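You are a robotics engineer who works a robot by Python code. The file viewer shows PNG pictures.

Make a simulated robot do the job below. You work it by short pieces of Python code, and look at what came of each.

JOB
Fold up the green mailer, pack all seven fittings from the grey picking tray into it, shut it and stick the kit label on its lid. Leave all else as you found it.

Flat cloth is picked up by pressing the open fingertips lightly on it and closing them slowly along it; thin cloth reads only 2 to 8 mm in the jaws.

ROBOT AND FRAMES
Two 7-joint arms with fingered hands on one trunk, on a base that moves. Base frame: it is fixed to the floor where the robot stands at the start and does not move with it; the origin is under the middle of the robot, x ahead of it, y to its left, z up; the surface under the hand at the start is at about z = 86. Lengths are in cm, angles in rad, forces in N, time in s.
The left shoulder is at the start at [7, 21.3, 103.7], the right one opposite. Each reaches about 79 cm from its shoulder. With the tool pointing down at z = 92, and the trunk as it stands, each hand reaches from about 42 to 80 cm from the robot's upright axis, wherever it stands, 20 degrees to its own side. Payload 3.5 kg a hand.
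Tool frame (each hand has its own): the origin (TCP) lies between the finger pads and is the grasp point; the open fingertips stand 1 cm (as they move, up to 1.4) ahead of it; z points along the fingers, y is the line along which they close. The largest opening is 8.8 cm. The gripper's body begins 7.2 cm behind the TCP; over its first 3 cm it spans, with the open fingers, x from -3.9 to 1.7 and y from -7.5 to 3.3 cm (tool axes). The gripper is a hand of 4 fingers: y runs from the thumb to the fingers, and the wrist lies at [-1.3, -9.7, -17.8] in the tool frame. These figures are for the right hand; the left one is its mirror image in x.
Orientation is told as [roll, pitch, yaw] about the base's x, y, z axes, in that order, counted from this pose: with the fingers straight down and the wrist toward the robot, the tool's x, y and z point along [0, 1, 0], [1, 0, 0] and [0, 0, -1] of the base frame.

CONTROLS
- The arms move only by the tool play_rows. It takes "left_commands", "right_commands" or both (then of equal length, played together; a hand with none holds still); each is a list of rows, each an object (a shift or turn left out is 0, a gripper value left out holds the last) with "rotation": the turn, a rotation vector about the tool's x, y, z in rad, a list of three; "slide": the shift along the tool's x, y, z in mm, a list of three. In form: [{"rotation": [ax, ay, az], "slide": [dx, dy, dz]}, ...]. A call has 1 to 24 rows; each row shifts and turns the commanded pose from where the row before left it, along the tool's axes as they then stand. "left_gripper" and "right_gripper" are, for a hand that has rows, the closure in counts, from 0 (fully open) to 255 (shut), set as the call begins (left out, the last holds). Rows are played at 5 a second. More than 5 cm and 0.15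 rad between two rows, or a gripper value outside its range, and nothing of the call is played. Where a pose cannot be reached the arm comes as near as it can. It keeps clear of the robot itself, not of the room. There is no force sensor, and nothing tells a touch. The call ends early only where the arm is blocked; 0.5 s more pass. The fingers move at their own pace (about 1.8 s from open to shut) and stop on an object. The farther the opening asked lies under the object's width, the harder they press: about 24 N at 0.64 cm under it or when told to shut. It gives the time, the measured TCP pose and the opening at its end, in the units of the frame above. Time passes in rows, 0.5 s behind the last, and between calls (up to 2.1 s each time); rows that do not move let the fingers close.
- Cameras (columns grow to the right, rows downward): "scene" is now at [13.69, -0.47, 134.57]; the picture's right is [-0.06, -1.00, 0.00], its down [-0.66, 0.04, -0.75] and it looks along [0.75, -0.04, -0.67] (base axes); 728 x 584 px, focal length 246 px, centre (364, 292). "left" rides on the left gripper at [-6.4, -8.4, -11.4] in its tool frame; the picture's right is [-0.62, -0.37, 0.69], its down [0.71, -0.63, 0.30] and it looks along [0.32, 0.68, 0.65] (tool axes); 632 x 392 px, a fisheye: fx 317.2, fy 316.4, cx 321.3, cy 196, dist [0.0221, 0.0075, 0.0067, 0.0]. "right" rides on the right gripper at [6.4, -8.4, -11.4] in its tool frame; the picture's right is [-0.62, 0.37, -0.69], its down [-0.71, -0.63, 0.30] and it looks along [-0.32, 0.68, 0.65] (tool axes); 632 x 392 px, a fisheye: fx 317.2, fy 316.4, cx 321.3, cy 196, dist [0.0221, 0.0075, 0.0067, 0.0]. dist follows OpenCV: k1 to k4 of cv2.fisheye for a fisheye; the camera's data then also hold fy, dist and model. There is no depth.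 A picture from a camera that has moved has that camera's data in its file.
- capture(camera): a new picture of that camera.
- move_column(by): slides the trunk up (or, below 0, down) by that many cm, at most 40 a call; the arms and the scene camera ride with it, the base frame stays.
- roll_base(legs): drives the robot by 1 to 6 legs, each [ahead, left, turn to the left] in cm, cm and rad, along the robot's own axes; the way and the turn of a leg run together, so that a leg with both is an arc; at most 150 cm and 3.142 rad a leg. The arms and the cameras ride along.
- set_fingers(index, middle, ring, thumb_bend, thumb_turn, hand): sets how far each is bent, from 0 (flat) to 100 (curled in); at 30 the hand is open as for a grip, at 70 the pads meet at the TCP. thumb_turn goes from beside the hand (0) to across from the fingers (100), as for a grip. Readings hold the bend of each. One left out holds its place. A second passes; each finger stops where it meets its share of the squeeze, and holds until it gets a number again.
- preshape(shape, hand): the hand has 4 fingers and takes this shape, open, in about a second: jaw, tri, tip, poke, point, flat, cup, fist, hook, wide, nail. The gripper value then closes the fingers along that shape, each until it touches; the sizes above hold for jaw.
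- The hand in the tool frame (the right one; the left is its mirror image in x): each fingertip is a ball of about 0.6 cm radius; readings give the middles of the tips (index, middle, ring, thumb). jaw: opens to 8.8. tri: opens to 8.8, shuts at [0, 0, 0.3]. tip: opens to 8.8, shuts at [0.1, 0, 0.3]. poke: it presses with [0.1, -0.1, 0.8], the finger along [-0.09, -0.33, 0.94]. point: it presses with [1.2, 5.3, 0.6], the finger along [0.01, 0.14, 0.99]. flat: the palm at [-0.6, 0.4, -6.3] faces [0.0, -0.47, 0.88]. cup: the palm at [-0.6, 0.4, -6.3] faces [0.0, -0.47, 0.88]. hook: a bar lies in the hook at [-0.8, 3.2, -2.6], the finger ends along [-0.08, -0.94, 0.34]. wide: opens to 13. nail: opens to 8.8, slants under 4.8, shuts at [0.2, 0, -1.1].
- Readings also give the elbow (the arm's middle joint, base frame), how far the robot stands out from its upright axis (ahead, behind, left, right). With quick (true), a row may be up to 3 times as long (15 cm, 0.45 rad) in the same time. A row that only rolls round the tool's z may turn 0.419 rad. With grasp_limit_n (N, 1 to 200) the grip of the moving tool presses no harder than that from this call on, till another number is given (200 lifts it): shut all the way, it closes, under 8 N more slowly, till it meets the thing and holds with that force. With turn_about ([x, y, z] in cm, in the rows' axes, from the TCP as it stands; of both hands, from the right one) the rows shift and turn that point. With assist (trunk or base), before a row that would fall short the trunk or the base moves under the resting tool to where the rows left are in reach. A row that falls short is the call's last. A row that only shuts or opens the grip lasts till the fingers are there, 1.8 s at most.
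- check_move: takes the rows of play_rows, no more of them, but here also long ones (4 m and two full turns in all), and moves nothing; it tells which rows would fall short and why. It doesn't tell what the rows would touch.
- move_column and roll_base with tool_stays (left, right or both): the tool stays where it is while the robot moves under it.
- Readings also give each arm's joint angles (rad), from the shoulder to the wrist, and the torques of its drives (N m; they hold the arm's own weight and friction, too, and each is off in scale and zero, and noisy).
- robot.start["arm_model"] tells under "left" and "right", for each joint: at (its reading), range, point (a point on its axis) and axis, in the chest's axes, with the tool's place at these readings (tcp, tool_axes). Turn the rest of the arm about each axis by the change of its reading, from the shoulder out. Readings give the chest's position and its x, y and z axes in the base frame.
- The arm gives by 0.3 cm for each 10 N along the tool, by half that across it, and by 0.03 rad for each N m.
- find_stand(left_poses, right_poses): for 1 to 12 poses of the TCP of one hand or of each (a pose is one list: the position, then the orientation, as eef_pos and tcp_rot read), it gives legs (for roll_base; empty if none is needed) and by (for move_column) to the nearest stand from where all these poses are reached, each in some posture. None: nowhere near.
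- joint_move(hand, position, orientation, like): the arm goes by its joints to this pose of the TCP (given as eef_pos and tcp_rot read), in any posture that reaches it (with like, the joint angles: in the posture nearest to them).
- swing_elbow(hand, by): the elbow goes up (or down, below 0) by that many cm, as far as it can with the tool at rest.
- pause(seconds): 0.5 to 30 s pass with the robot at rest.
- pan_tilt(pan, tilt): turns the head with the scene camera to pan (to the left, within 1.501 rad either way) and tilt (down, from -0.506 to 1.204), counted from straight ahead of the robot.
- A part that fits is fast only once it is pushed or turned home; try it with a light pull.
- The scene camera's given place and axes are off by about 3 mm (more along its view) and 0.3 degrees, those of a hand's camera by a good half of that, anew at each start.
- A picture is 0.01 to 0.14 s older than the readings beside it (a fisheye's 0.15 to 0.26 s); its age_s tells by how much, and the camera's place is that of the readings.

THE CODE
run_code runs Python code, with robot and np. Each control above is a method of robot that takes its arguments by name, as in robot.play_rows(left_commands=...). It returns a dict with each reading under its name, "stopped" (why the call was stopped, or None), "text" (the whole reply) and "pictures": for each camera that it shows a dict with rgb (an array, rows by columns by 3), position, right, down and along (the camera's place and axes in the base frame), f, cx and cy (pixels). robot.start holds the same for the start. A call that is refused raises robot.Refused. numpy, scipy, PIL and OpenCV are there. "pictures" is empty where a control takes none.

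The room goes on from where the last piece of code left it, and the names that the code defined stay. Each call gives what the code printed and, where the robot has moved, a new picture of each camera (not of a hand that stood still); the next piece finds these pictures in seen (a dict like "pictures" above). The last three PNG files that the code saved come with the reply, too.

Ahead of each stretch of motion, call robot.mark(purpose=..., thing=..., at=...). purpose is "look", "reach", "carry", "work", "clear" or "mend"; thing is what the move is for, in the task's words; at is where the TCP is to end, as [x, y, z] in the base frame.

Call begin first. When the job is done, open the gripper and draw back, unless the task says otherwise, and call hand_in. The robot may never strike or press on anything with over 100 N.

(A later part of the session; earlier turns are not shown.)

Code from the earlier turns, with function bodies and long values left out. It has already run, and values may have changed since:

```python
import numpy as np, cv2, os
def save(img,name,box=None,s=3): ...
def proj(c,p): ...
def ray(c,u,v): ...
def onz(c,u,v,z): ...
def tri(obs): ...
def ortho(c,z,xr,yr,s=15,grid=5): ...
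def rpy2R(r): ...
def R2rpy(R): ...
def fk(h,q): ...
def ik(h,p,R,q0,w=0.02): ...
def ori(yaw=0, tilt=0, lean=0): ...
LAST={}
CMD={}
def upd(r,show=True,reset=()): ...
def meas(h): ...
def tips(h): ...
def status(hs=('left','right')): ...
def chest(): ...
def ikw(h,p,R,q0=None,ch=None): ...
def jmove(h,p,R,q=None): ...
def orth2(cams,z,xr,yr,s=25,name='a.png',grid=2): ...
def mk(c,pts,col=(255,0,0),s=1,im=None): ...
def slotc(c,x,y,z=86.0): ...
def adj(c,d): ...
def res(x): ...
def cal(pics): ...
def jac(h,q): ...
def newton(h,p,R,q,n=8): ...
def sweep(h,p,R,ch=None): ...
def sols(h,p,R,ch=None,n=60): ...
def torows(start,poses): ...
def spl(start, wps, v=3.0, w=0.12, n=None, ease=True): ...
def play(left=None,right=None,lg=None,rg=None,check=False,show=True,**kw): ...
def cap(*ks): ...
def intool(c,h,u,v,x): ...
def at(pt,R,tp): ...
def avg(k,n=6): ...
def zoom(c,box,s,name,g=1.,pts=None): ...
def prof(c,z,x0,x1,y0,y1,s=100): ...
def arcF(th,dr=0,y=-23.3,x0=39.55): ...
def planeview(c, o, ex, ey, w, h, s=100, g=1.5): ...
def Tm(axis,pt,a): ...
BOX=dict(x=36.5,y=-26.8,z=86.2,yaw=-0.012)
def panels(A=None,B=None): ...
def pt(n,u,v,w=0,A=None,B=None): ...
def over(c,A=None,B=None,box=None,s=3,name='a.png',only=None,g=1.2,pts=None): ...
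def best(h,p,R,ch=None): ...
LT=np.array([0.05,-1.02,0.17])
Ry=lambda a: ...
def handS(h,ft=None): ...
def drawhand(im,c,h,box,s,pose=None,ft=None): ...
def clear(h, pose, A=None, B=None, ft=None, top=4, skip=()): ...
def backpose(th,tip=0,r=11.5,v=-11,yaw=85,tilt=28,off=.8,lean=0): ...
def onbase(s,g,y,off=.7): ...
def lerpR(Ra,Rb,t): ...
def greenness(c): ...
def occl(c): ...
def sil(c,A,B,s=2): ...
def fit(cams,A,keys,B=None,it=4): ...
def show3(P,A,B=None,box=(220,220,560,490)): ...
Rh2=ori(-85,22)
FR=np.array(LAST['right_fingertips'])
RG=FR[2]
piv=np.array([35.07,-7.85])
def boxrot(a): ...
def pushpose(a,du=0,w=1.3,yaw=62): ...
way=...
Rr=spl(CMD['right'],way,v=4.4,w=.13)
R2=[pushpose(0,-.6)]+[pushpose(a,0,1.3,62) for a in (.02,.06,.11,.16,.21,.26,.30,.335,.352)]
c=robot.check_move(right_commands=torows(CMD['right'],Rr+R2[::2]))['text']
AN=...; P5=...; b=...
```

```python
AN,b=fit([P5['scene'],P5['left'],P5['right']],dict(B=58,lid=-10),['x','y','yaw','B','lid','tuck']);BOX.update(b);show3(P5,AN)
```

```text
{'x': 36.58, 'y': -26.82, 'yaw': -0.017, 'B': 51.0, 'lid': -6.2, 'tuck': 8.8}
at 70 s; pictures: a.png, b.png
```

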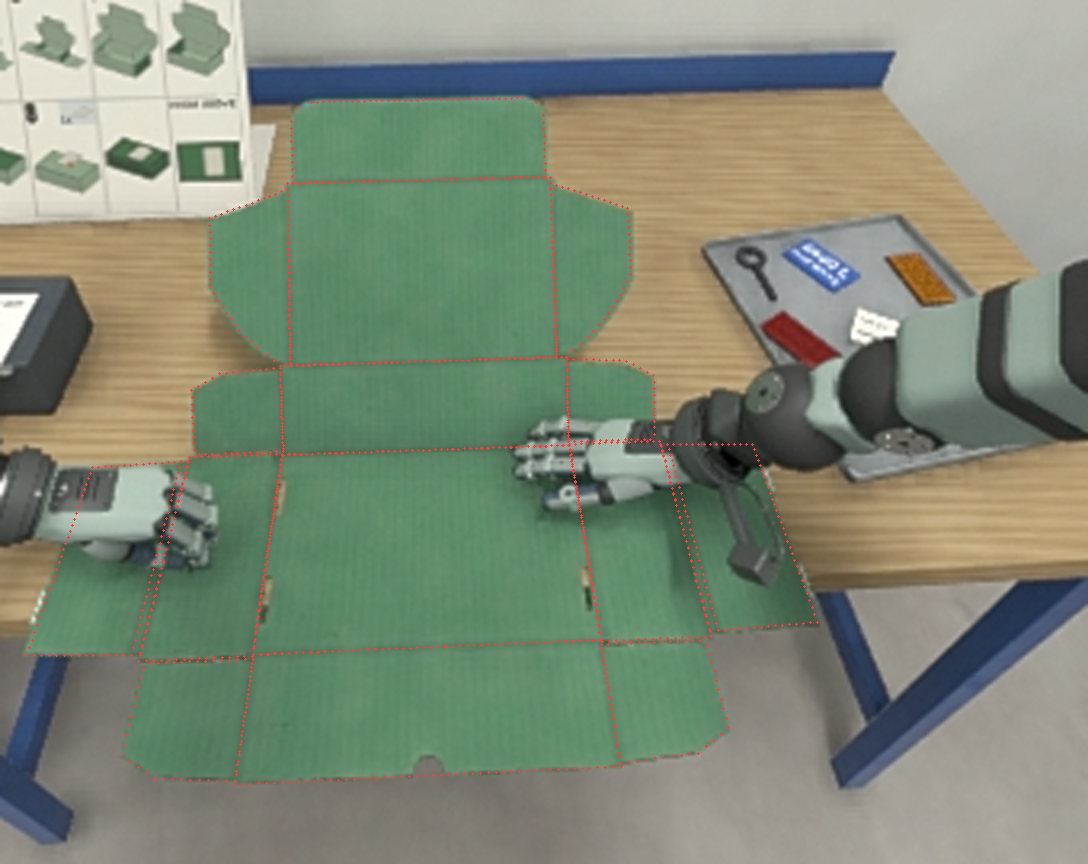

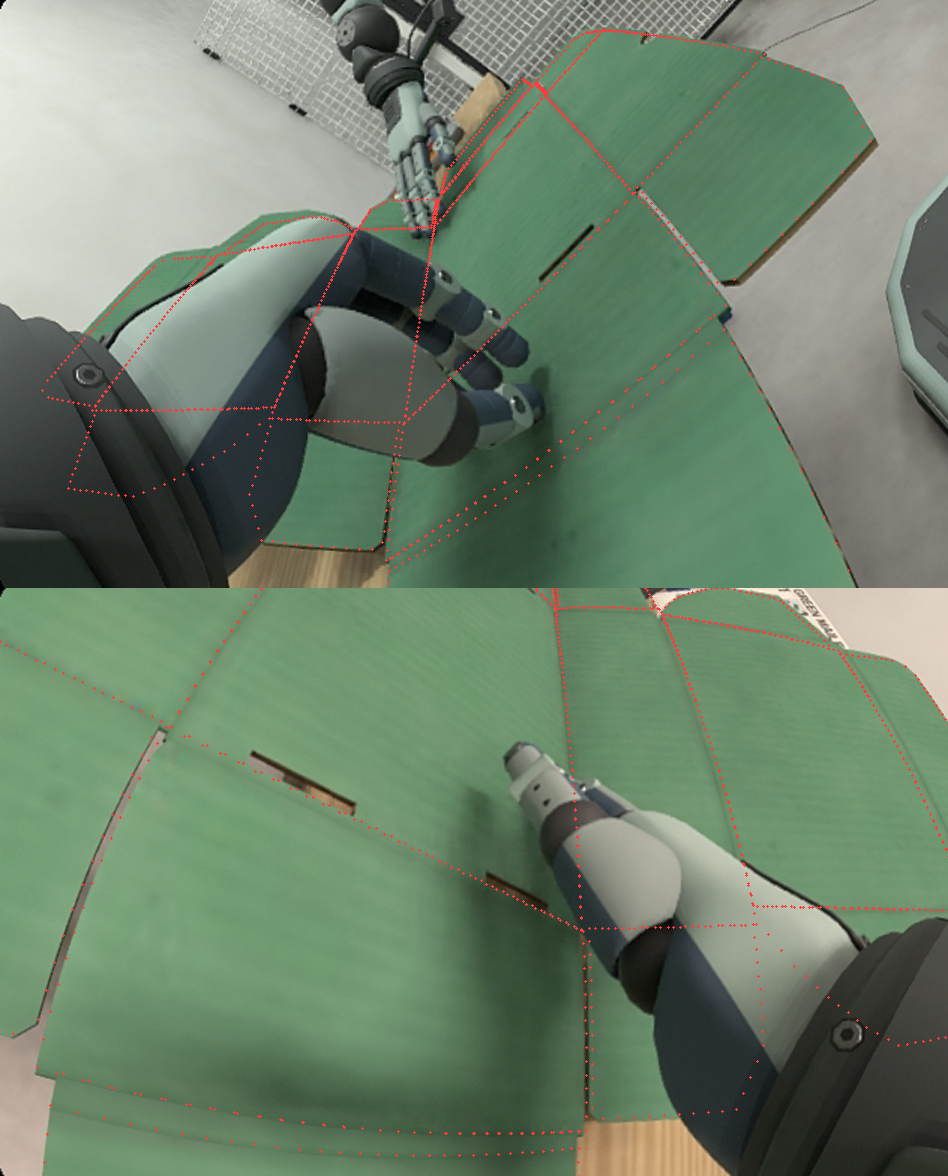

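```python
AN.update(tuck=2,lid=-4)
FLf=FR*[-1,1,1];MD=FR[1]
def backposeL(th,r=11.5,v=11,yaw=-85,tilt=10,off=.8):
    A=dict(B=th);return at(pt('lid',8.2+r,v,-off,A),ori(yaw,tilt),FLf[3]),A
for (x,y),yaw,tilt in [((37.5,-20),50,8),((37.5,-20),60,8),((37,-20),45,10)]:
    ps=at((x,y,85.9),ori(yaw,tilt),MD);print(yaw,best('right',*ps),(ps[0]+FR@ps[1].T).round(1).tolist())
    for th in (130,140): print('   ',clear('right',ps,dict(B=th,lid=5),skip=('base',),top=5))
for th,yaw,tilt,off in [(52,-74,20,2.5),(60,-78,18,.8),(100,-88,10,.8),(138,-88,10,.8)]:
    ps,A=backposeL(th,yaw=yaw,tilt=tilt,off=off);print(th,ps[0].round(1),clear('left',ps,A,ft=FLf,top=4),best('left',*ps))
```

```text
50 0.0 m0.35 q[ 1.7  0.5  0.9  2.2  0.3  0.7 -1.2] el[ 27. -60. 117.] [[35.5, -19.6, 86.2], [37.5, -20.0, 85.9], [38.5, -21.8, 86.2], [31.3, -20.8, 87.6]]
    middle_tip/table:-0.7 wrist/lid+:1.4 wrist/tuck+:1.4 wrist/dR+:1.8 thumb/F+:2.0
    wrist/lid+:-2.7 wrist/tuck+:-2.7 wrist/dR+:-1.5 middle_tip/table:-0.7 flange/lid+:0.1
60 0.0 m0.42 q[ 1.8  0.5  0.8  2.1  0.1  0.4 -1.4] el[ 26. -60. 119.] [[35.5, -20.0, 86.2], [37.5, -20.0, 85.9], [38.8, -21.6, 86.2], [31.5, -21.8, 87.6]]
    middle_tip/table:-0.7 wrist/dR+:-0.7 wrist/lid+:-0.7 wrist/tuck+:0.1 flange/lid+:1.6
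    wrist/lid-:-4.1 wrist/dR-:-4.0 wrist/tuck-:-1.8 flange/lid+:-1.3 middle_tip/table:-0.7
45 0.0 m0.31 q[ 1.6  0.4  0.9  2.2  0.3  0.8 -1.2] el[ 27. -59. 115.] [[35.0, -19.5, 86.2], [37.0, -20.0, 85.9], [37.8, -21.9, 86.1], [30.7, -20.2, 87.5]]
    middle_tip/table:-0.7 thumb/F+:1.5 thumb_tip/F+:1.9 palm/F+:2.7 index/F+:3.1
    wrist/tuck+:-0.9 middle_tip/table:-0.7 wrist/lid+:-0.6 wrist/dR+:0.7 flange/lid+:1.5
52 [ 56.5 -12.3  88.4] palm/dL-:-0.0 thumb/dL-:0.6 index/dL-:1.5 thumb/lid-:1.5 0.0 m0.69 q[ 1.5  0.4  0.8  0.7 -0.4 -0.9 -1.4] el[ 27.   5. 113.]
60 [ 54.1 -12.3  90.5] palm/dL-:-1.1 thumb/dL-:-0.7 thumb/lid-:-0.0 thumb_tip/lid-:-0.0 0.0 m0.87 q[ 1.7  0.5  0.6  0.9 -0.5 -0.9 -1.3] el[ 26.   6. 117.]
100 [ 47.  -12.   92.9] thumb_tip/lid-:-0.0 thumb/dL-:0.2 thumb/lid-:0.3 thumb_tip/dL-:0.3 0.0 m0.87 q[ 2.   0.5  0.3  1.3 -0.5 -0.8 -1.4] el[ 25.   7. 125.]
138 [ 40.2 -11.8  89.7] thumb_tip/lid-:-0.0 thumb/dL-:0.3 thumb/lid-:0.3 thumb_tip/dL-:0.3 0.0 m0.84 q[ 2.1  0.5  0.2  1.7 -0.5 -0.6 -1.6] el[ 23.   8. 127.]
at 70 s; pictures: none, as the robot has not moved
```

```python
Rh3=ori(47,11);p0,R_=CMD['right']
Rr=spl(CMD['right'],[(p0+[-1.5,1.5,1],R_),at((37.5,-21.5,87.8),Rh3,MD)],v=3.6,w=.13)
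Rr+=[at((37.3,-20,z),Rh3,MD) for z in (86.9,86.2,85.85)]
p0,R_=CMD['left']
L=[CMD['left']]*(len(Rr)-5)+spl(CMD['left'],[(p0+[.3,1,3],R_),((41,1,93),ori(-78,12))],n=5)
play(L,Rr,check=True)
robot.mark(purpose='reach',thing='back wall of the green mailer',at=[41,1,93])
play(L,Rr,show=False)
upd(robot.preshape(shape='flat',hand='left'));print(LAST['right_fingertips'],LAST['right_bend'])
P5=cap();AN,b=fit([P5['scene'],P5['left']],AN,['x','y','yaw','B','lid']);BOX.update(b);print(LAST['left_fingertips'])
```

```text
every row is in reach
left fingertips at the last pose, as now bent (base frame): [[40.6, 0.0, 92.8], [42.0, 0.2, 92.9], [43.3, 0.5, 93.2], [40.7, 1.9, 92.6]]
right fingertips at the last pose, as now bent (base frame): [[35.2, -19.4, 86.0], [37.3, -20.0, 85.7], [38.1, -21.9, 86.2], [31.0, -20.4, 87.2]]
["left joints allow a turn about the tool's z of: [2.443, -5.411]", "right joints allow a turn about the tool's z of: [0.175, -2.269]"]
left [40.85  1.16 93.03] [-0.004, -0.212, -1.359] err [-0.15  0.16  0.03] [-0.003  0.003  0.002] w 8.06 flat [2.0, 2.0, 5.0, 71.0, 21.0]
   tips [[41.44, -6.18, 96.55], [43.43, -6.66, 96.33], [45.0, -5.48, 96.28], [38.01, -3.15, 97.76]] q [2.258, 0.937, 0.281, 1.581, -0.038, -0.867, -1.838] el [14.91, 17.11, 124.69]
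right [ 31.16 -25.28  82.92] [-0.004, -0.224, 0.817] err [0.22 0.3  0.4 ] [ 0.021 -0.025 -0.004] w 0.0 flat [0.0, 0.0, 1.0, 70.0, 0.0]
   tips [[35.44, -19.27, 86.58], [37.55, -19.81, 86.59], [38.26, -21.77, 86.74], [31.14, -20.29, 87.84]] q [1.878, 0.178, 0.536, 2.196, -0.185, 0.822, -1.077] el [27.81, -52.5, 122.13]
[[0.98, 7.94, -1.95], [-0.92, 8.97, -1.72], [-2.78, 8.08, -2.07], [3.41, 4.63, -4.01]] [0.0, 0.0, 1.0, 70.0, 0.0]
{'x': 36.6, 'y': -26.79, 'yaw': -0.017, 'B': 52.8, 'lid': -5.6}
[[-0.97, 7.88, -1.9], [0.87, 8.7, -1.51], [2.66, 7.88, -1.64], [-3.7, 4.53, -3.85]]
at 74 s; pictures: scene, right, left
```

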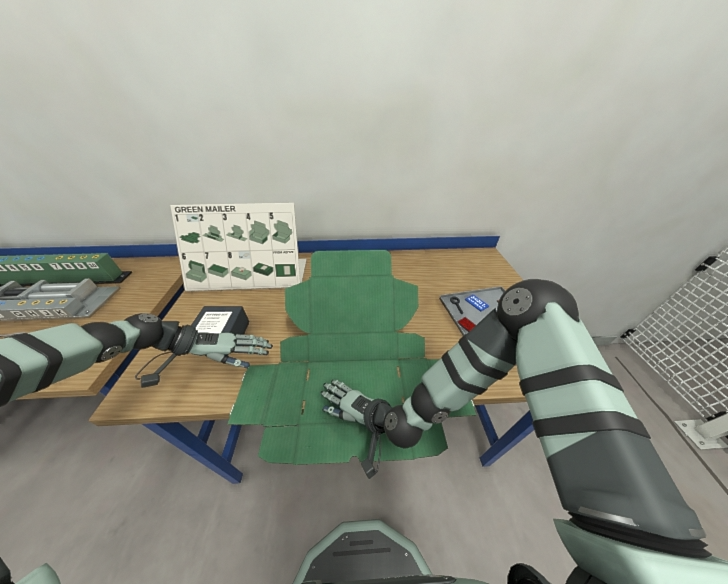

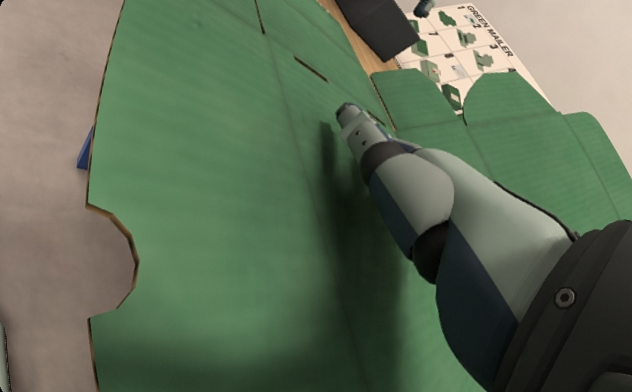

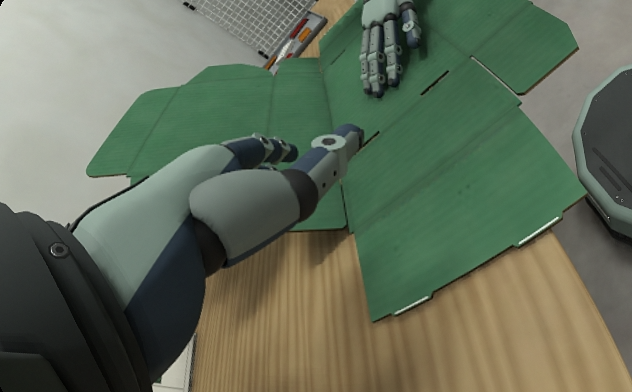

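```python
FLf=FR*[-1,1,1]
p_in=backposeL(52,yaw=-74,tilt=19,off=2.6)[0]
L=spl(CMD['left'],[((49,2,91.3),ori(-74,14)),((55,-1,89.3),ori(-72,17)),p_in],v=4,w=.13)
print([clear('left',x,AN,ft=FLf,top=1) for x in L])
L+=[backposeL(th,yaw=y,tilt=t)[0] for th,y,t in [(52,-76,20),(62,-80,19),(74,-84,16),(87,-87,12),(100,-88,10),(112,-88,10),(122,-88,10),(130,-88,10),(135,-88,10),(136,-88,10)]]
c=robot.check_move(left_commands=torows(CMD['left'],L))['text'];print(c)
if 'every row' in c:
    robot.mark(purpose='work',thing='back wall of the green mailer',at=list(L[-1][0]))
    play(L);P5=cap();A2,b=fit([P5['scene'],P5['right']],dict(B=135,lid=0),['x','y','yaw']);print(status());show3(P5,A2,b)
```

```text
['middle_tip/eBL+:5.0', 'middle_tip/eBL+:4.0', 'middle_tip/dL-:3.4', 'index_tip/dL-:3.2', 'index/dL-:2.7', 'thumb_tip/dL-:1.4', 'palm/dL-:0.5', 'palm/dL-:-0.4']
every row is in reach
left fingertips at the last pose, as now bent (base frame): [[39.7, -19.3, 93.3], [41.6, -20.1, 93.0], [43.4, -19.1, 92.9], [36.8, -15.7, 94.5]]
["left joints allow a turn about the tool's z of: [2.269, -5.585]"]
left [ 40.44 -11.86  90.21] [-0.01, -0.185, -1.526] err [-0.1  -0.04  0.2 ] [-0.011  0.009  0.008] w 0.02 flat [0.0, 0.0, 0.0, 70.0, 0.0]
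   tips [[39.8, -19.51, 93.77], [41.71, -20.24, 93.44], [43.52, -19.37, 93.66], [37.88, -16.15, 95.12]] q [2.068, 0.695, 0.473, 1.672, -0.073, -0.675, -1.777] el [21.02, 11.83, 124.69]
{'x': 36.58, 'y': -26.76, 'yaw': -0.018}
left [ 40.44 -11.86  90.21] [-0.01, -0.185, -1.526] err [-0.1  -0.04  0.2 ] [-0.011  0.009  0.008] w 0.02 flat [0.0, 0.0, 0.0, 70.0, 0.0]
   tips [[39.8, -19.51, 93.77], [41.71, -20.24, 93.44], [43.52, -19.37, 93.66], [37.88, -16.15, 95.12]] q [2.068, 0.695, 0.473, 1.672, -0.073, -0.675, -1.777] el [21.02, 11.83, 124.69]
right [ 31.18 -25.26  82.94] [-0.004, -0.225, 0.817] err [0.24 0.32 0.42] [ 0.021 -0.025 -0.004] w 0.0 flat [0.0, 0.0, 0.0, 70.0, 0.0]
   tips [[35.6, -19.18, 86.78], [37.53, -19.83, 86.55], [38.27, -21.55, 86.63], [31.16, -20.27, 87.87]] q [1.871, 0.175, 0.534, 2.192, -0.192, 0.829, -1.084] el [27.73, -52.55, 122.01]
None
at 78 s; pictures: scene, left, a.png, b.png
```

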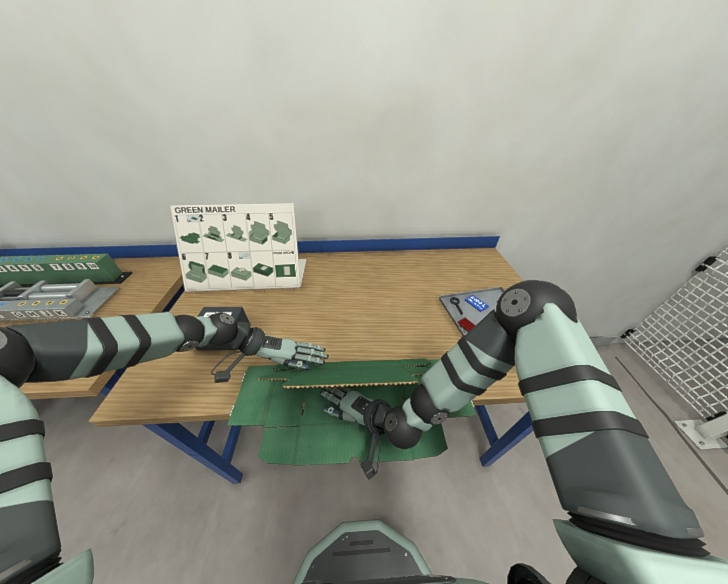

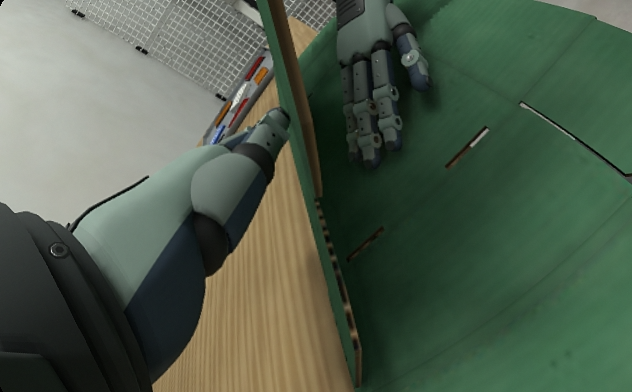

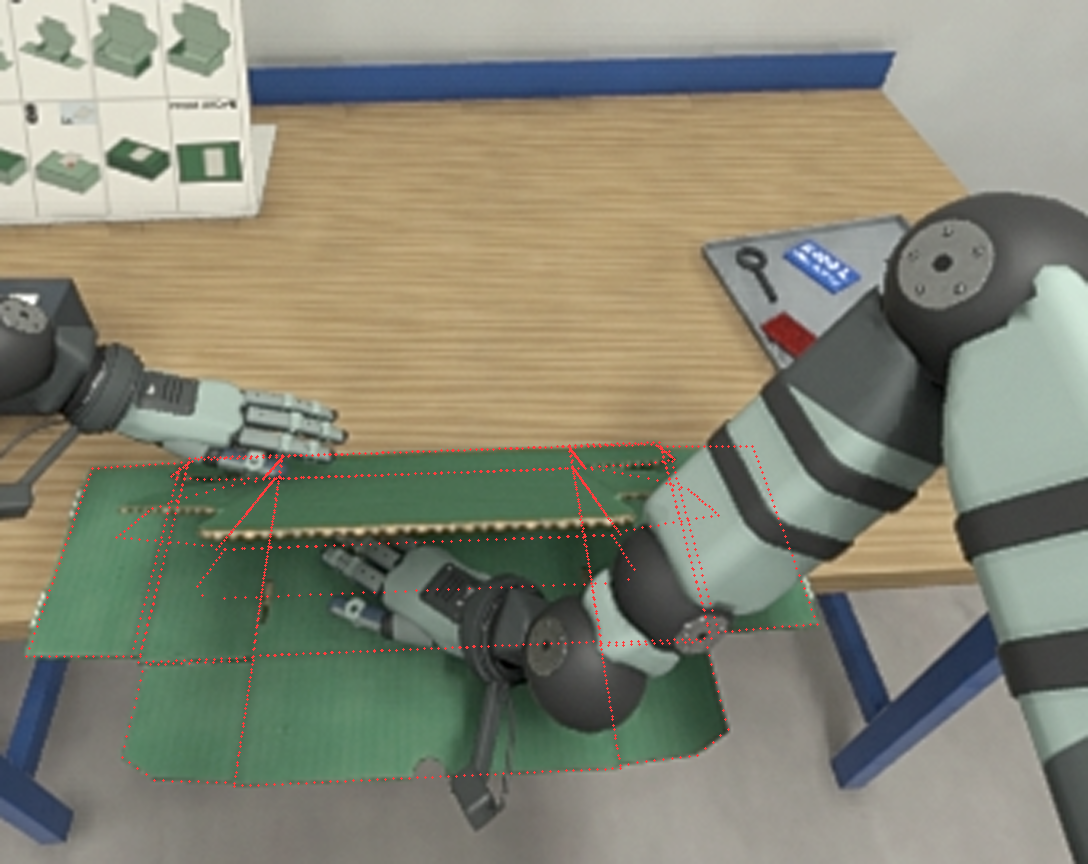

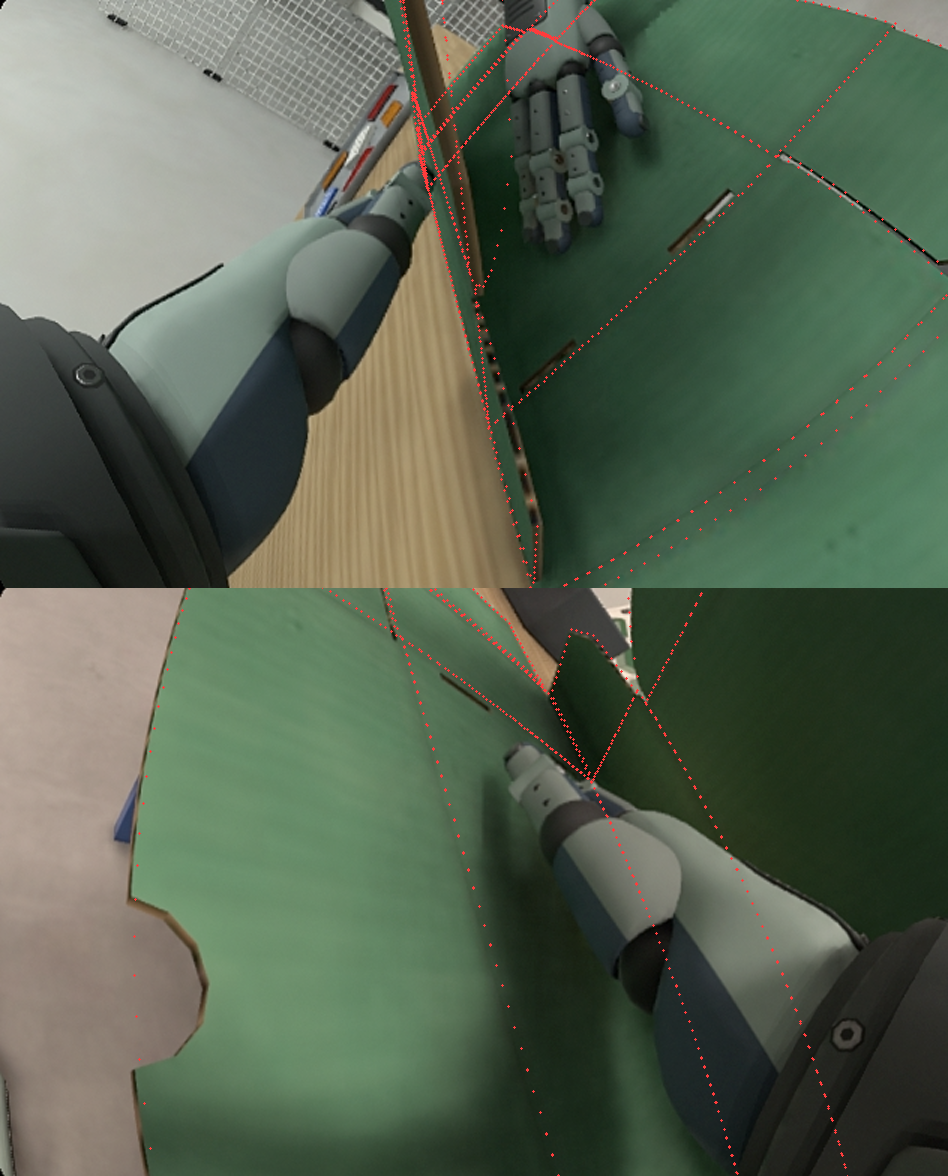

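```python
L=[backposeL(th,yaw=y,tilt=t)[0] for th,y,t in [(130,-88,10),(119,-88,10),(106,-88,10),(93,-87,11),(81,-84,13),(70,-80,16)]]
robot.mark(purpose='clear',thing='back wall of the green mailer',at=list(L[-1][0]))
play(L);P5=cap();AN,b=fit([P5['scene'],P5['right']],dict(B=88,lid=-3),['B','lid']);AN,b=fit([P5['scene'],P5['right']],AN,['x','y','yaw','B','lid']);BOX.update(b);show3(P5,AN)
print(clear('left',meas('left'),AN,top=3))
```

```text
["left joints allow a turn about the tool's z of: [0.698, -2.967]"]
left [ 52.27 -12.03  91.63] [0.002, -0.285, -1.398] err [-0.17  0.09  0.03] [-0.005 -0.003 -0.001] w 0.02 flat [0.0, 0.0, 0.0, 32.0, 1.0]
   tips [[52.52, -19.32, 95.92], [54.52, -19.82, 95.69], [56.19, -18.7, 95.85], [49.44, -15.98, 96.68]] q [1.778, 0.564, 0.714, 1.094, -0.171, -0.895, -1.588] el [24.79, 8.14, 119.1]
{'B': 90.2, 'lid': 1.0}
{'x': 36.58, 'y': -26.75, 'yaw': -0.016, 'B': 90.4, 'lid': 0.7}
thumb/dL-:3.8 thumb/lid-:3.8 thumb_tip/dL-:3.8
at 80 s; pictures: scene, left, a.png, b.png
```

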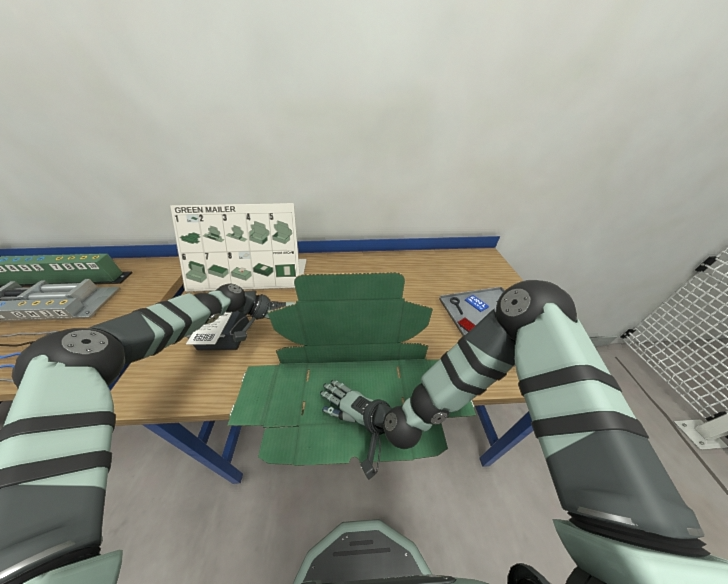

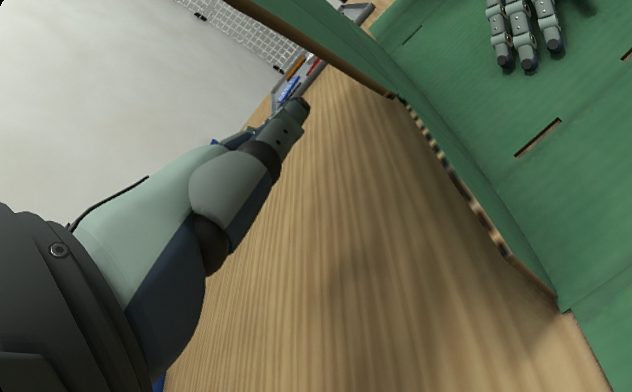

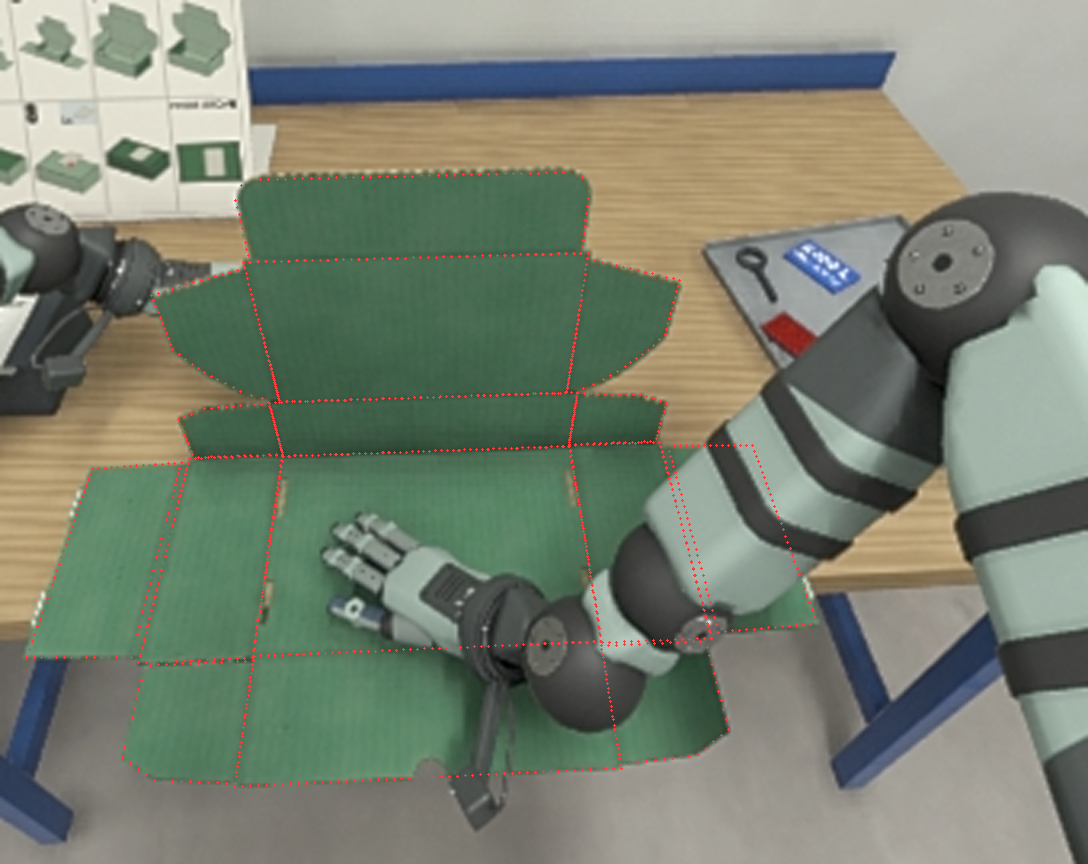

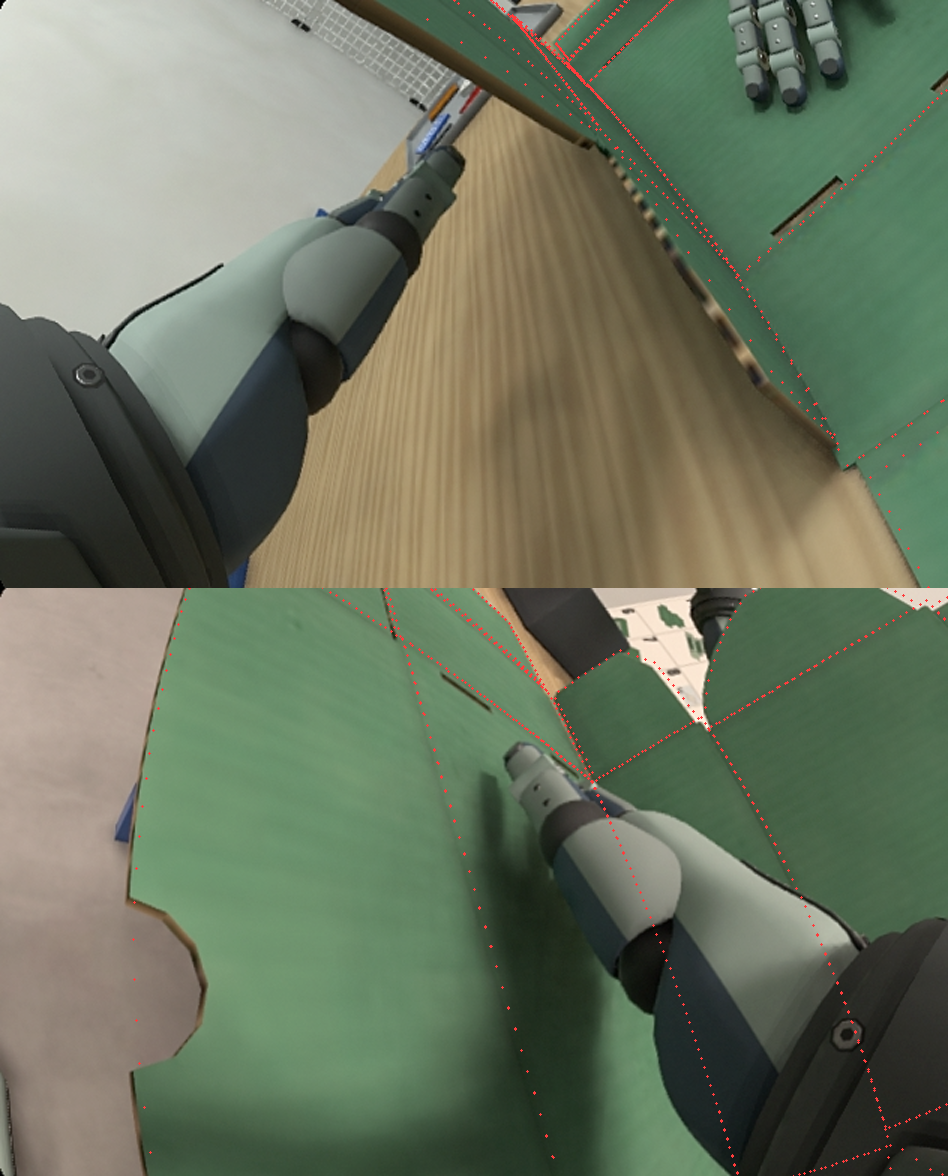

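```python
def frontposeL(th,yaw,tilt,r=6.4,v=10,off=.78):
    A={**AN,'F':th};return at(pt('F',-8.2-r,v,-off,A),ori(yaw,tilt),FLf[2]),A
Rh4=ori(84,0);hold=at((38.6,-21.5,85.95),Rh4,MD)
print(best('right',*hold))
for th in (90,110,125,138): print(th,clear('right',hold,{**AN,'F':th},skip=('base',),top=5))
seqF=[(0,-68,38,2.5),(0,-68,38,1.),(15,-69,37,.9),(30,-70,34,.8),(45,-71,29,.78),(60,-73,23,.78),(75,-75,17,.78),(90,-77,12,.78),(105,-78,8,.78),(118,-79,6,.78),(128,-80,5,.78),(135,-80,5,.78)]
for th,yaw,tilt,off in seqF:
    ps,A=frontposeL(th,yaw,tilt,off=off);print(th,ps[0].round(1),clear('left',ps,A,ft=FLf,top=4),best('left',*ps))
```

```text
0.0 m0.71 q[ 1.9  0.4  0.7  1.8  0.1 -0.2 -1.6] el[ 27. -58. 123.]
90 middle_tip/table:-0.6 cam/F+:0.6 cam/eFR+:0.9 wrist/dR+:3.1 wrist/lid+:3.2
110 middle_tip/table:-0.6 cam/F-:1.2 cam/eFR-:1.4 wrist/dR+:3.1 wrist/lid+:3.2
125 middle_tip/table:-0.6 thumb/F+:1.6 palm/F+:1.9 flange/F+:2.6 index/F+:2.7
138 middle_tip/table:-0.6 thumb/F+:-0.1 palm/F+:0.8 index/F+:1.0 thumb_tip/F+:1.5
0 [ 17.6 -12.7  77.1] middle/F-:1.6 middle_tip/F-:1.6 ring/F-:1.6 ring/eFL-:1.6 0.0 m0.47 q[ 1.2  1.1  0.3  2.  -0.9 -0.4 -2.4] el[ 13.  19. 108.]
0 [ 17.6 -12.7  78.6] middle_tip/F-:0.1 ring/F-:0.1 ring/eFL-:0.1 middle/F-:0.2 0.0 m0.41 q[ 1.3  1.1  0.2  2.1 -0.9 -0.4 -2.4] el[ 13.  20. 110.]
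15 [ 17.6 -12.5  80.4] ring_tip/F-:0.1 ring/F-:0.2 ring/eFL-:0.3 middle_tip/F-:0.4 0.0 m0.34 q[ 1.5  1.1  0.1  2.2 -0.9 -0.3 -2.4] el[ 13.  20. 112.]
30 [ 18.1 -12.1  82.4] ring_tip/F-:0.0 ring/F-:0.1 ring/eFL-:0.3 middle_tip/F-:0.7 0.0 m0.25 q[ 1.7  1.  -0.1  2.3 -0.9 -0.3 -2.4] el[ 15.  19. 115.]
45 [ 18.8 -11.6  84.4] ring_tip/F-:0.0 ring/F-:0.1 ring/eFL-:0.3 middle_tip/F-:1.1 0.0 m0.16 q[ 2.   0.9 -0.3  2.4 -0.8 -0.2 -2.3] el[ 16.  18. 120.]
60 [ 20.  -10.9  86.3] ring_tip/F-:0.0 ring/F-:0.1 ring/eFL-:0.3 middle_tip/F-:1.4 0.0 m0.11 q[ 2.1  0.8 -0.4  2.4 -0.8 -0.2 -2.2] el[ 18.  15. 124.]
75 [ 21.6 -10.3  87.8] ring_tip/F-:0.0 ring/F-:0.1 ring/eFL-:0.4 middle_tip/F-:1.6 0.0 m0.09 q[ 2.2  0.6 -0.4  2.4 -0.9 -0.2 -2.1] el[ 20.  11. 129.]
90 [23.4 -9.8 88.9] ring_tip/F-:0.0 ring/F-:0.2 ring/eFL-:0.6 middle_tip/F-:1.7 0.0 m0.12 q[ 2.3  0.4 -0.4  2.4 -0.9 -0.2 -1.9] el[ 21.   7. 132.]
105 [25.1 -9.5 89.4] ring_tip/F-:0.0 ring/F-:0.3 ring/eFL-:0.9 middle_tip/F-:1.6 0.0 m0.16 q[ 2.3  0.3 -0.4  2.3 -0.8 -0.2 -1.8] el[ 21.   4. 133.]
118 [26.6 -9.4 89.3] ring_tip/F-:0.0 ring/F-:0.4 ring/eFL-:1.0 middle_tip/F-:1.4 0.0 m0.22 q[ 2.3  0.3 -0.4  2.3 -0.8 -0.2 -1.8] el[ 21.   3. 133.]
128 [27.7 -9.3 89. ] ring_tip/F-:0.0 ring/F-:0.4 ring/eFL-:1.1 middle_tip/F-:1.2 0.0 m0.27 q[ 2.3  0.3 -0.3  2.2 -0.8 -0.2 -1.7] el[ 22.   3. 133.]
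135 [28.4 -9.3 88.5] ring_tip/F-:0.0 ring/F-:0.5 middle_tip/F-:1.0 ring/eFL-:1.2 0.0 m0.30 q[ 2.3  0.3 -0.3  2.2 -0.8 -0.2 -1.7] el[ 22.   4. 133.]
at 80 s; pictures: none, as the robot has not moved
```

```python
Rh4=ori(84,-7);p0,R_=CMD['right']
Rr=spl(CMD['right'],[(p0+[0,0,2],R_),at((39.2,-21.5,87.9),Rh4,MD)],v=3,w=.125)+[at((39.2,-21.5,z),Rh4,MD) for z in (86.9,86.2,85.9)]
print([clear('right',x,AN,top=1,skip=('base',)) for x in Rr])
for th in (90,100,110,135): print(th,clear('right',Rr[-1],{**AN,'F':th},skip=('base',),top=4))
pin=frontposeL(0,-68,38,off=2.3)[0]
L=spl(CMD['left'],[((49,-2,91.8),ori(-80,16)),((41,4,91),ori(-78,18)),((28,5.5,86.5),ori(-74,26)),((19.5,4,80),ori(-70,34)),((17.3,-3,77),ori(-68,38)),pin],v=4.6,w=.14)
print([clear('left',x,AN,ft=FLf,top=1) for x in L])
play(L,Rr,check=True);print(len(L),len(Rr))
```

```text
['middle_tip/table:1.3', 'middle_tip/table:1.7', 'middle_tip/table:2.0', 'middle_tip/table:2.1', 'middle_tip/table:2.1', 'middle_tip/table:1.9', 'middle_tip/table:1.6', 'middle_tip/table:1.3', 'middle_tip/table:0.3', 'middle_tip/table:-0.4', 'middle_tip/table:-0.7']
90 middle_tip/table:-0.7 wrist/dR+:2.2 wrist/lid+:2.2 flange/lid+:2.6
100 middle_tip/table:-0.7 wrist/dR+:2.2 wrist/lid+:2.2 cam/F-:2.6
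110 middle_tip/table:-0.7 wrist/dR+:2.2 wrist/lid+:2.2 flange/lid+:2.6
135 middle_tip/table:-0.7 thumb/F+:0.8 palm/F+:1.8 index/F+:1.9
['thumb/dL-:3.5', 'thumb_tip/dL-:2.7', 'thumb_tip/dL-:3.2', 'index_tip/eBL-:3.6', 'index_tip/eBL-:3.5', 'middle_tip/eBL+:4.0', 'ring_tip/eBL+:6.3', 'index_tip/iL+:6.9', 'index_tip/iL+:5.4', 'ring_tip/iL+:3.4', 'ring_tip/iL+:3.3', 'middle_tip/eFL-:3.6', 'middle_tip/eFL-:2.3', 'ring_tip/eFL-:1.8', 'ring/eFL-:1.7', 'middle/F-:1.6', 'middle/F-:1.4']
every row is in reach
left fingertips at the last pose, as now bent (base frame): [[18.5, -17.8, 83.9], [20.6, -17.9, 84.0], [21.9, -16.5, 83.9], [14.7, -15.2, 83.2]]
right fingertips at the last pose, as now bent (base frame): [[37.2, -22.0, 86.3], [39.2, -21.5, 85.8], [40.9, -22.3, 86.2], [34.5, -24.9, 88.6]]
17 11
at 80 s; pictures: scene
```

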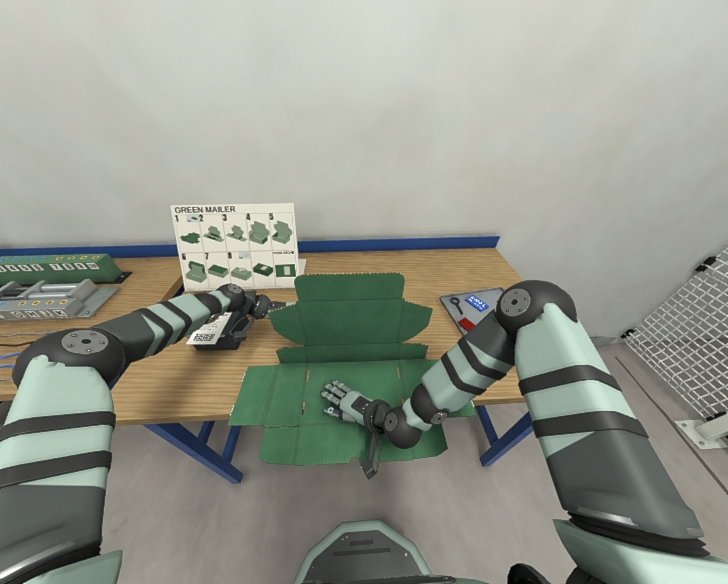

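```python
robot.mark(purpose='reach',thing='front wall of the green mailer',at=list(L[-1][0]))
play(L,Rr);P5=cap();AN,b=fit([P5['scene'],P5['right']],AN,['x','y','yaw','B','lid']);BOX.update(b);show3(P5,AN)
```

```text
["left joints allow a turn about the tool's z of: [0.349, -1.92]", "right joints allow a turn about the tool's z of: [1.92, -2.443]"]
left [ 17.43 -12.84  77.31] [0.006, -0.662, -1.191] err [-0.19 -0.13  0.06] [ 0.003 -0.004 -0.   ] w 0.02 flat [0.0, 0.0, 0.0, 70.0, 0.0]
   tips [[18.4, -17.99, 83.96], [20.46, -18.09, 84.06], [21.86, -16.64, 83.91], [14.7, -15.35, 83.44]] q [2.716, 1.881, -0.634, 2.096, 0.031, -0.445, -2.679] el [-3.3, 21.71, 104.84]
right [ 37.46 -30.03  85.78] [-0.004, 0.094, 1.468] err [0.05 0.37 0.44] [ 0.028 -0.007  0.002] w 8.05 flat [0.0, 0.0, 0.0, 70.0, 0.0]
   tips [[37.27, -21.86, 87.07], [39.29, -20.97, 86.88], [40.95, -21.96, 87.0], [34.56, -24.72, 89.32]] q [2.077, 0.159, 0.464, 1.775, -0.066, -0.251, -1.375] el [25.81, -52.2, 127.76]
{'x': 36.62, 'y': -26.8, 'yaw': -0.02, 'B': 92.3, 'lid': -2.0}
at 84 s; pictures: scene, right, left, a.png, b.png
```

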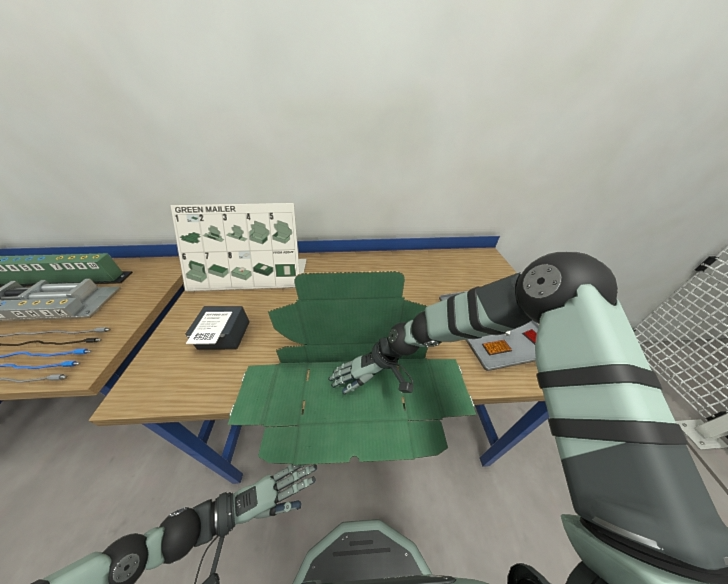

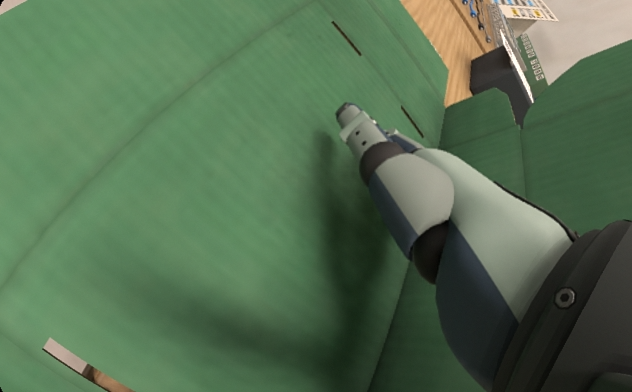

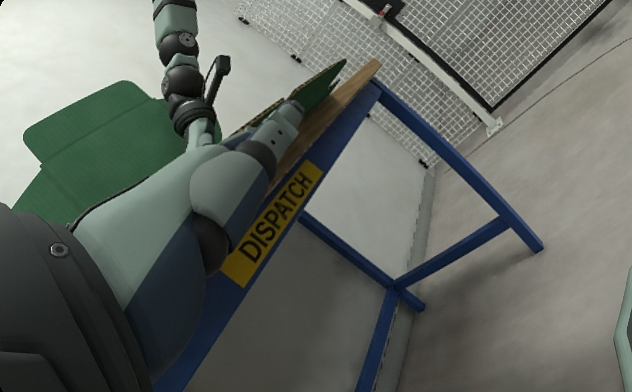

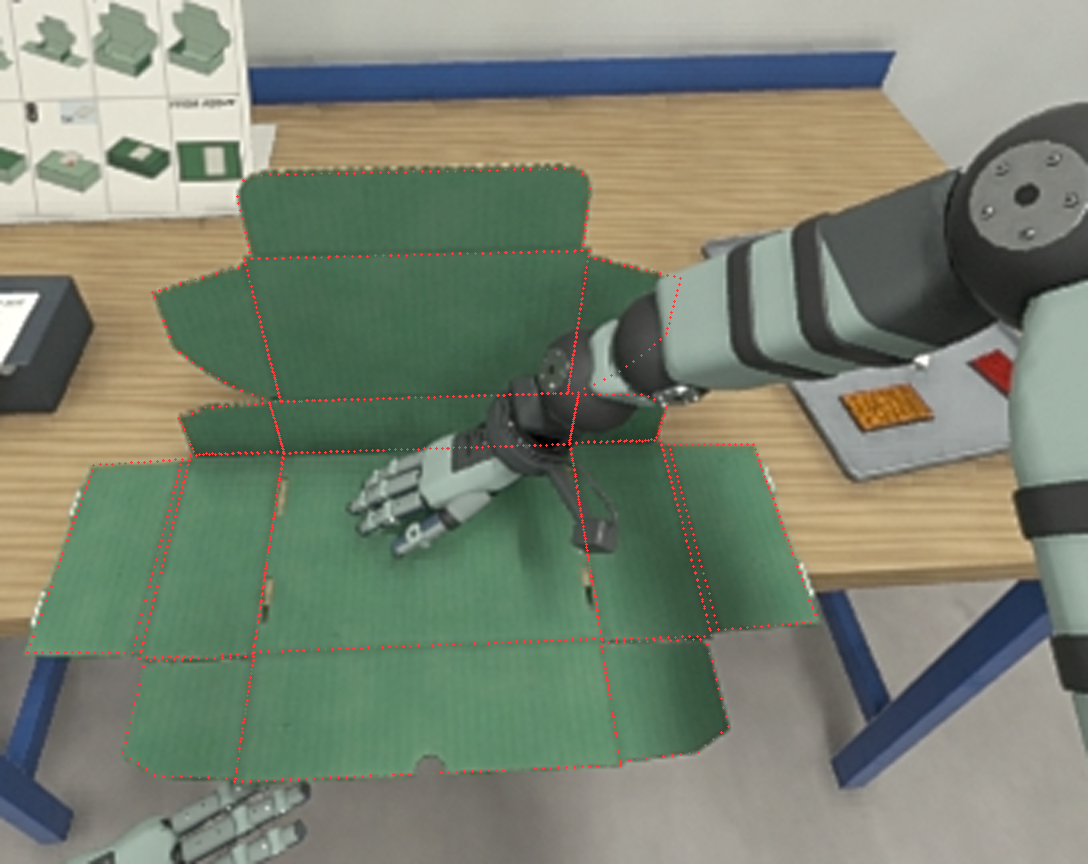

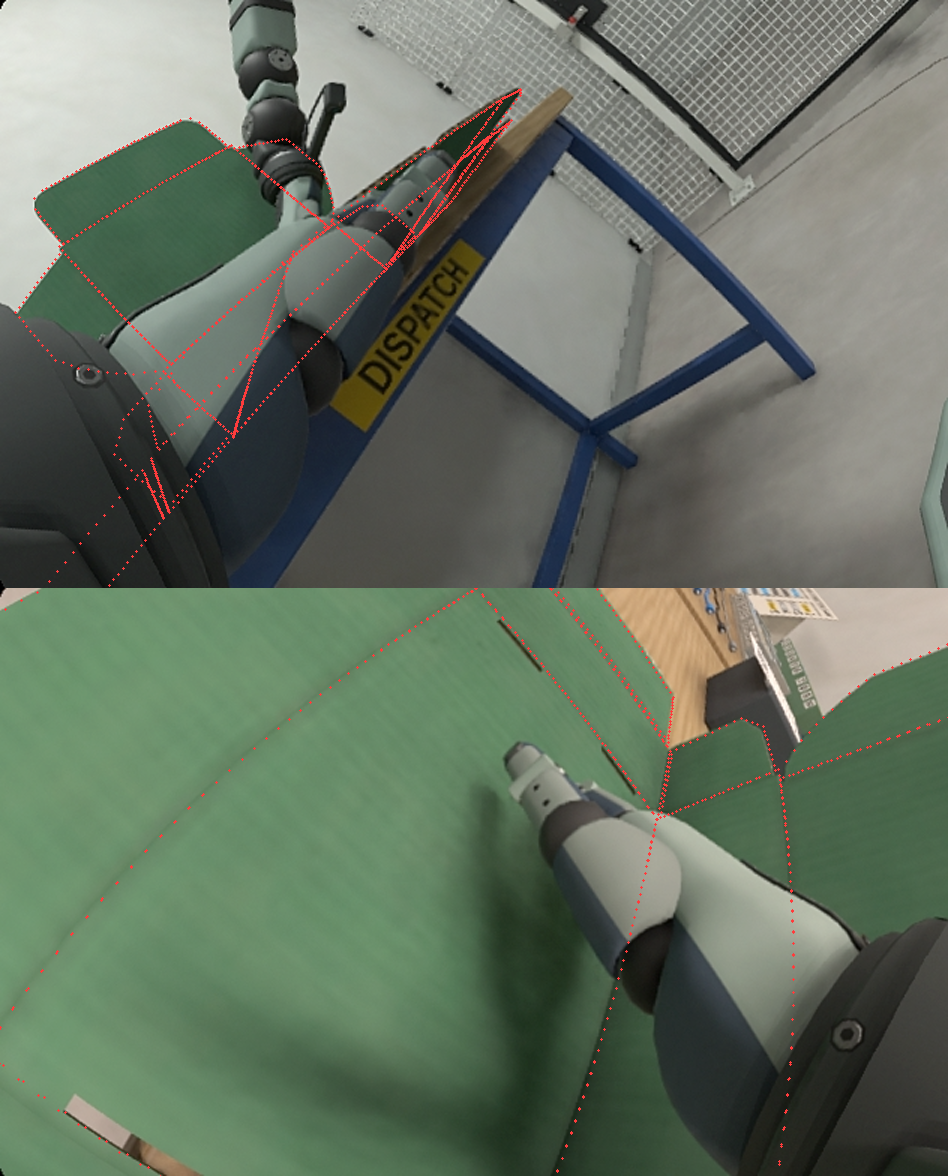

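```python
AN.update(B=91,lid=0,tuck=0)
seqF=[(0,-68,38,1.2),(8,-68,38,.9),(20,-69,36,.85),(33,-70,33,.8),(47,-71,29,.78),(61,-73,23,.78),(75,-75,17,.78),(89,-77,12,.78),(103,-78,8,.78),(116,-79,6,.78),(127,-80,5,.78),(134,-80,5,.78),(137,-80,5,.78)]
L=[frontposeL(th,y,t,r=6.2,off=o)[0] for th,y,t,o in seqF]
c=robot.check_move(left_commands=torows(CMD['left'],L))['text'];print(c)
if 'every row' in c:
    robot.mark(purpose='work',thing='front wall of the green mailer',at=list(L[-1][0]))
    play(L);print(LAST['left_fingertips']);P5=cap();A2,b=fit([P5['scene'],P5['right']],{**AN,'F':133},['x','y','yaw','F']);show3(P5,A2,b)
```

```text
every row is in reach
left fingertips at the last pose, as now bent (base frame): [[28.8, -17.2, 91.1], [30.8, -17.7, 90.6], [32.4, -16.7, 91.0], [25.8, -14.2, 92.7]]
["left joints allow a turn about the tool's z of: [1.92, -0.873]"]
left [27.96 -9.45 88.27] [0.001, -0.092, -1.411] err [-0.54 -0.13 -0.  ] [-0.005 -0.002 -0.015] w 0.02 flat [0.0, 0.0, 0.0, 70.0, 0.0]
   tips [[28.23, -17.42, 91.1], [30.21, -17.89, 90.71], [32.01, -17.18, 91.31], [25.26, -14.36, 92.74]] q [2.33, 0.965, 0.262, 2.227, 0.143, -0.264, -1.92] el [13.64, 17.39, 126.1]
[[-1.0, 8.14, -2.09], [0.88, 8.88, -1.63], [2.77, 8.52, -2.26], [-3.44, 4.81, -4.05]]
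{'x': 37.32, 'y': -26.98, 'yaw': -0.068, 'F': 115.4}
at 87 s; pictures: scene, right, left, a.png, b.png
```

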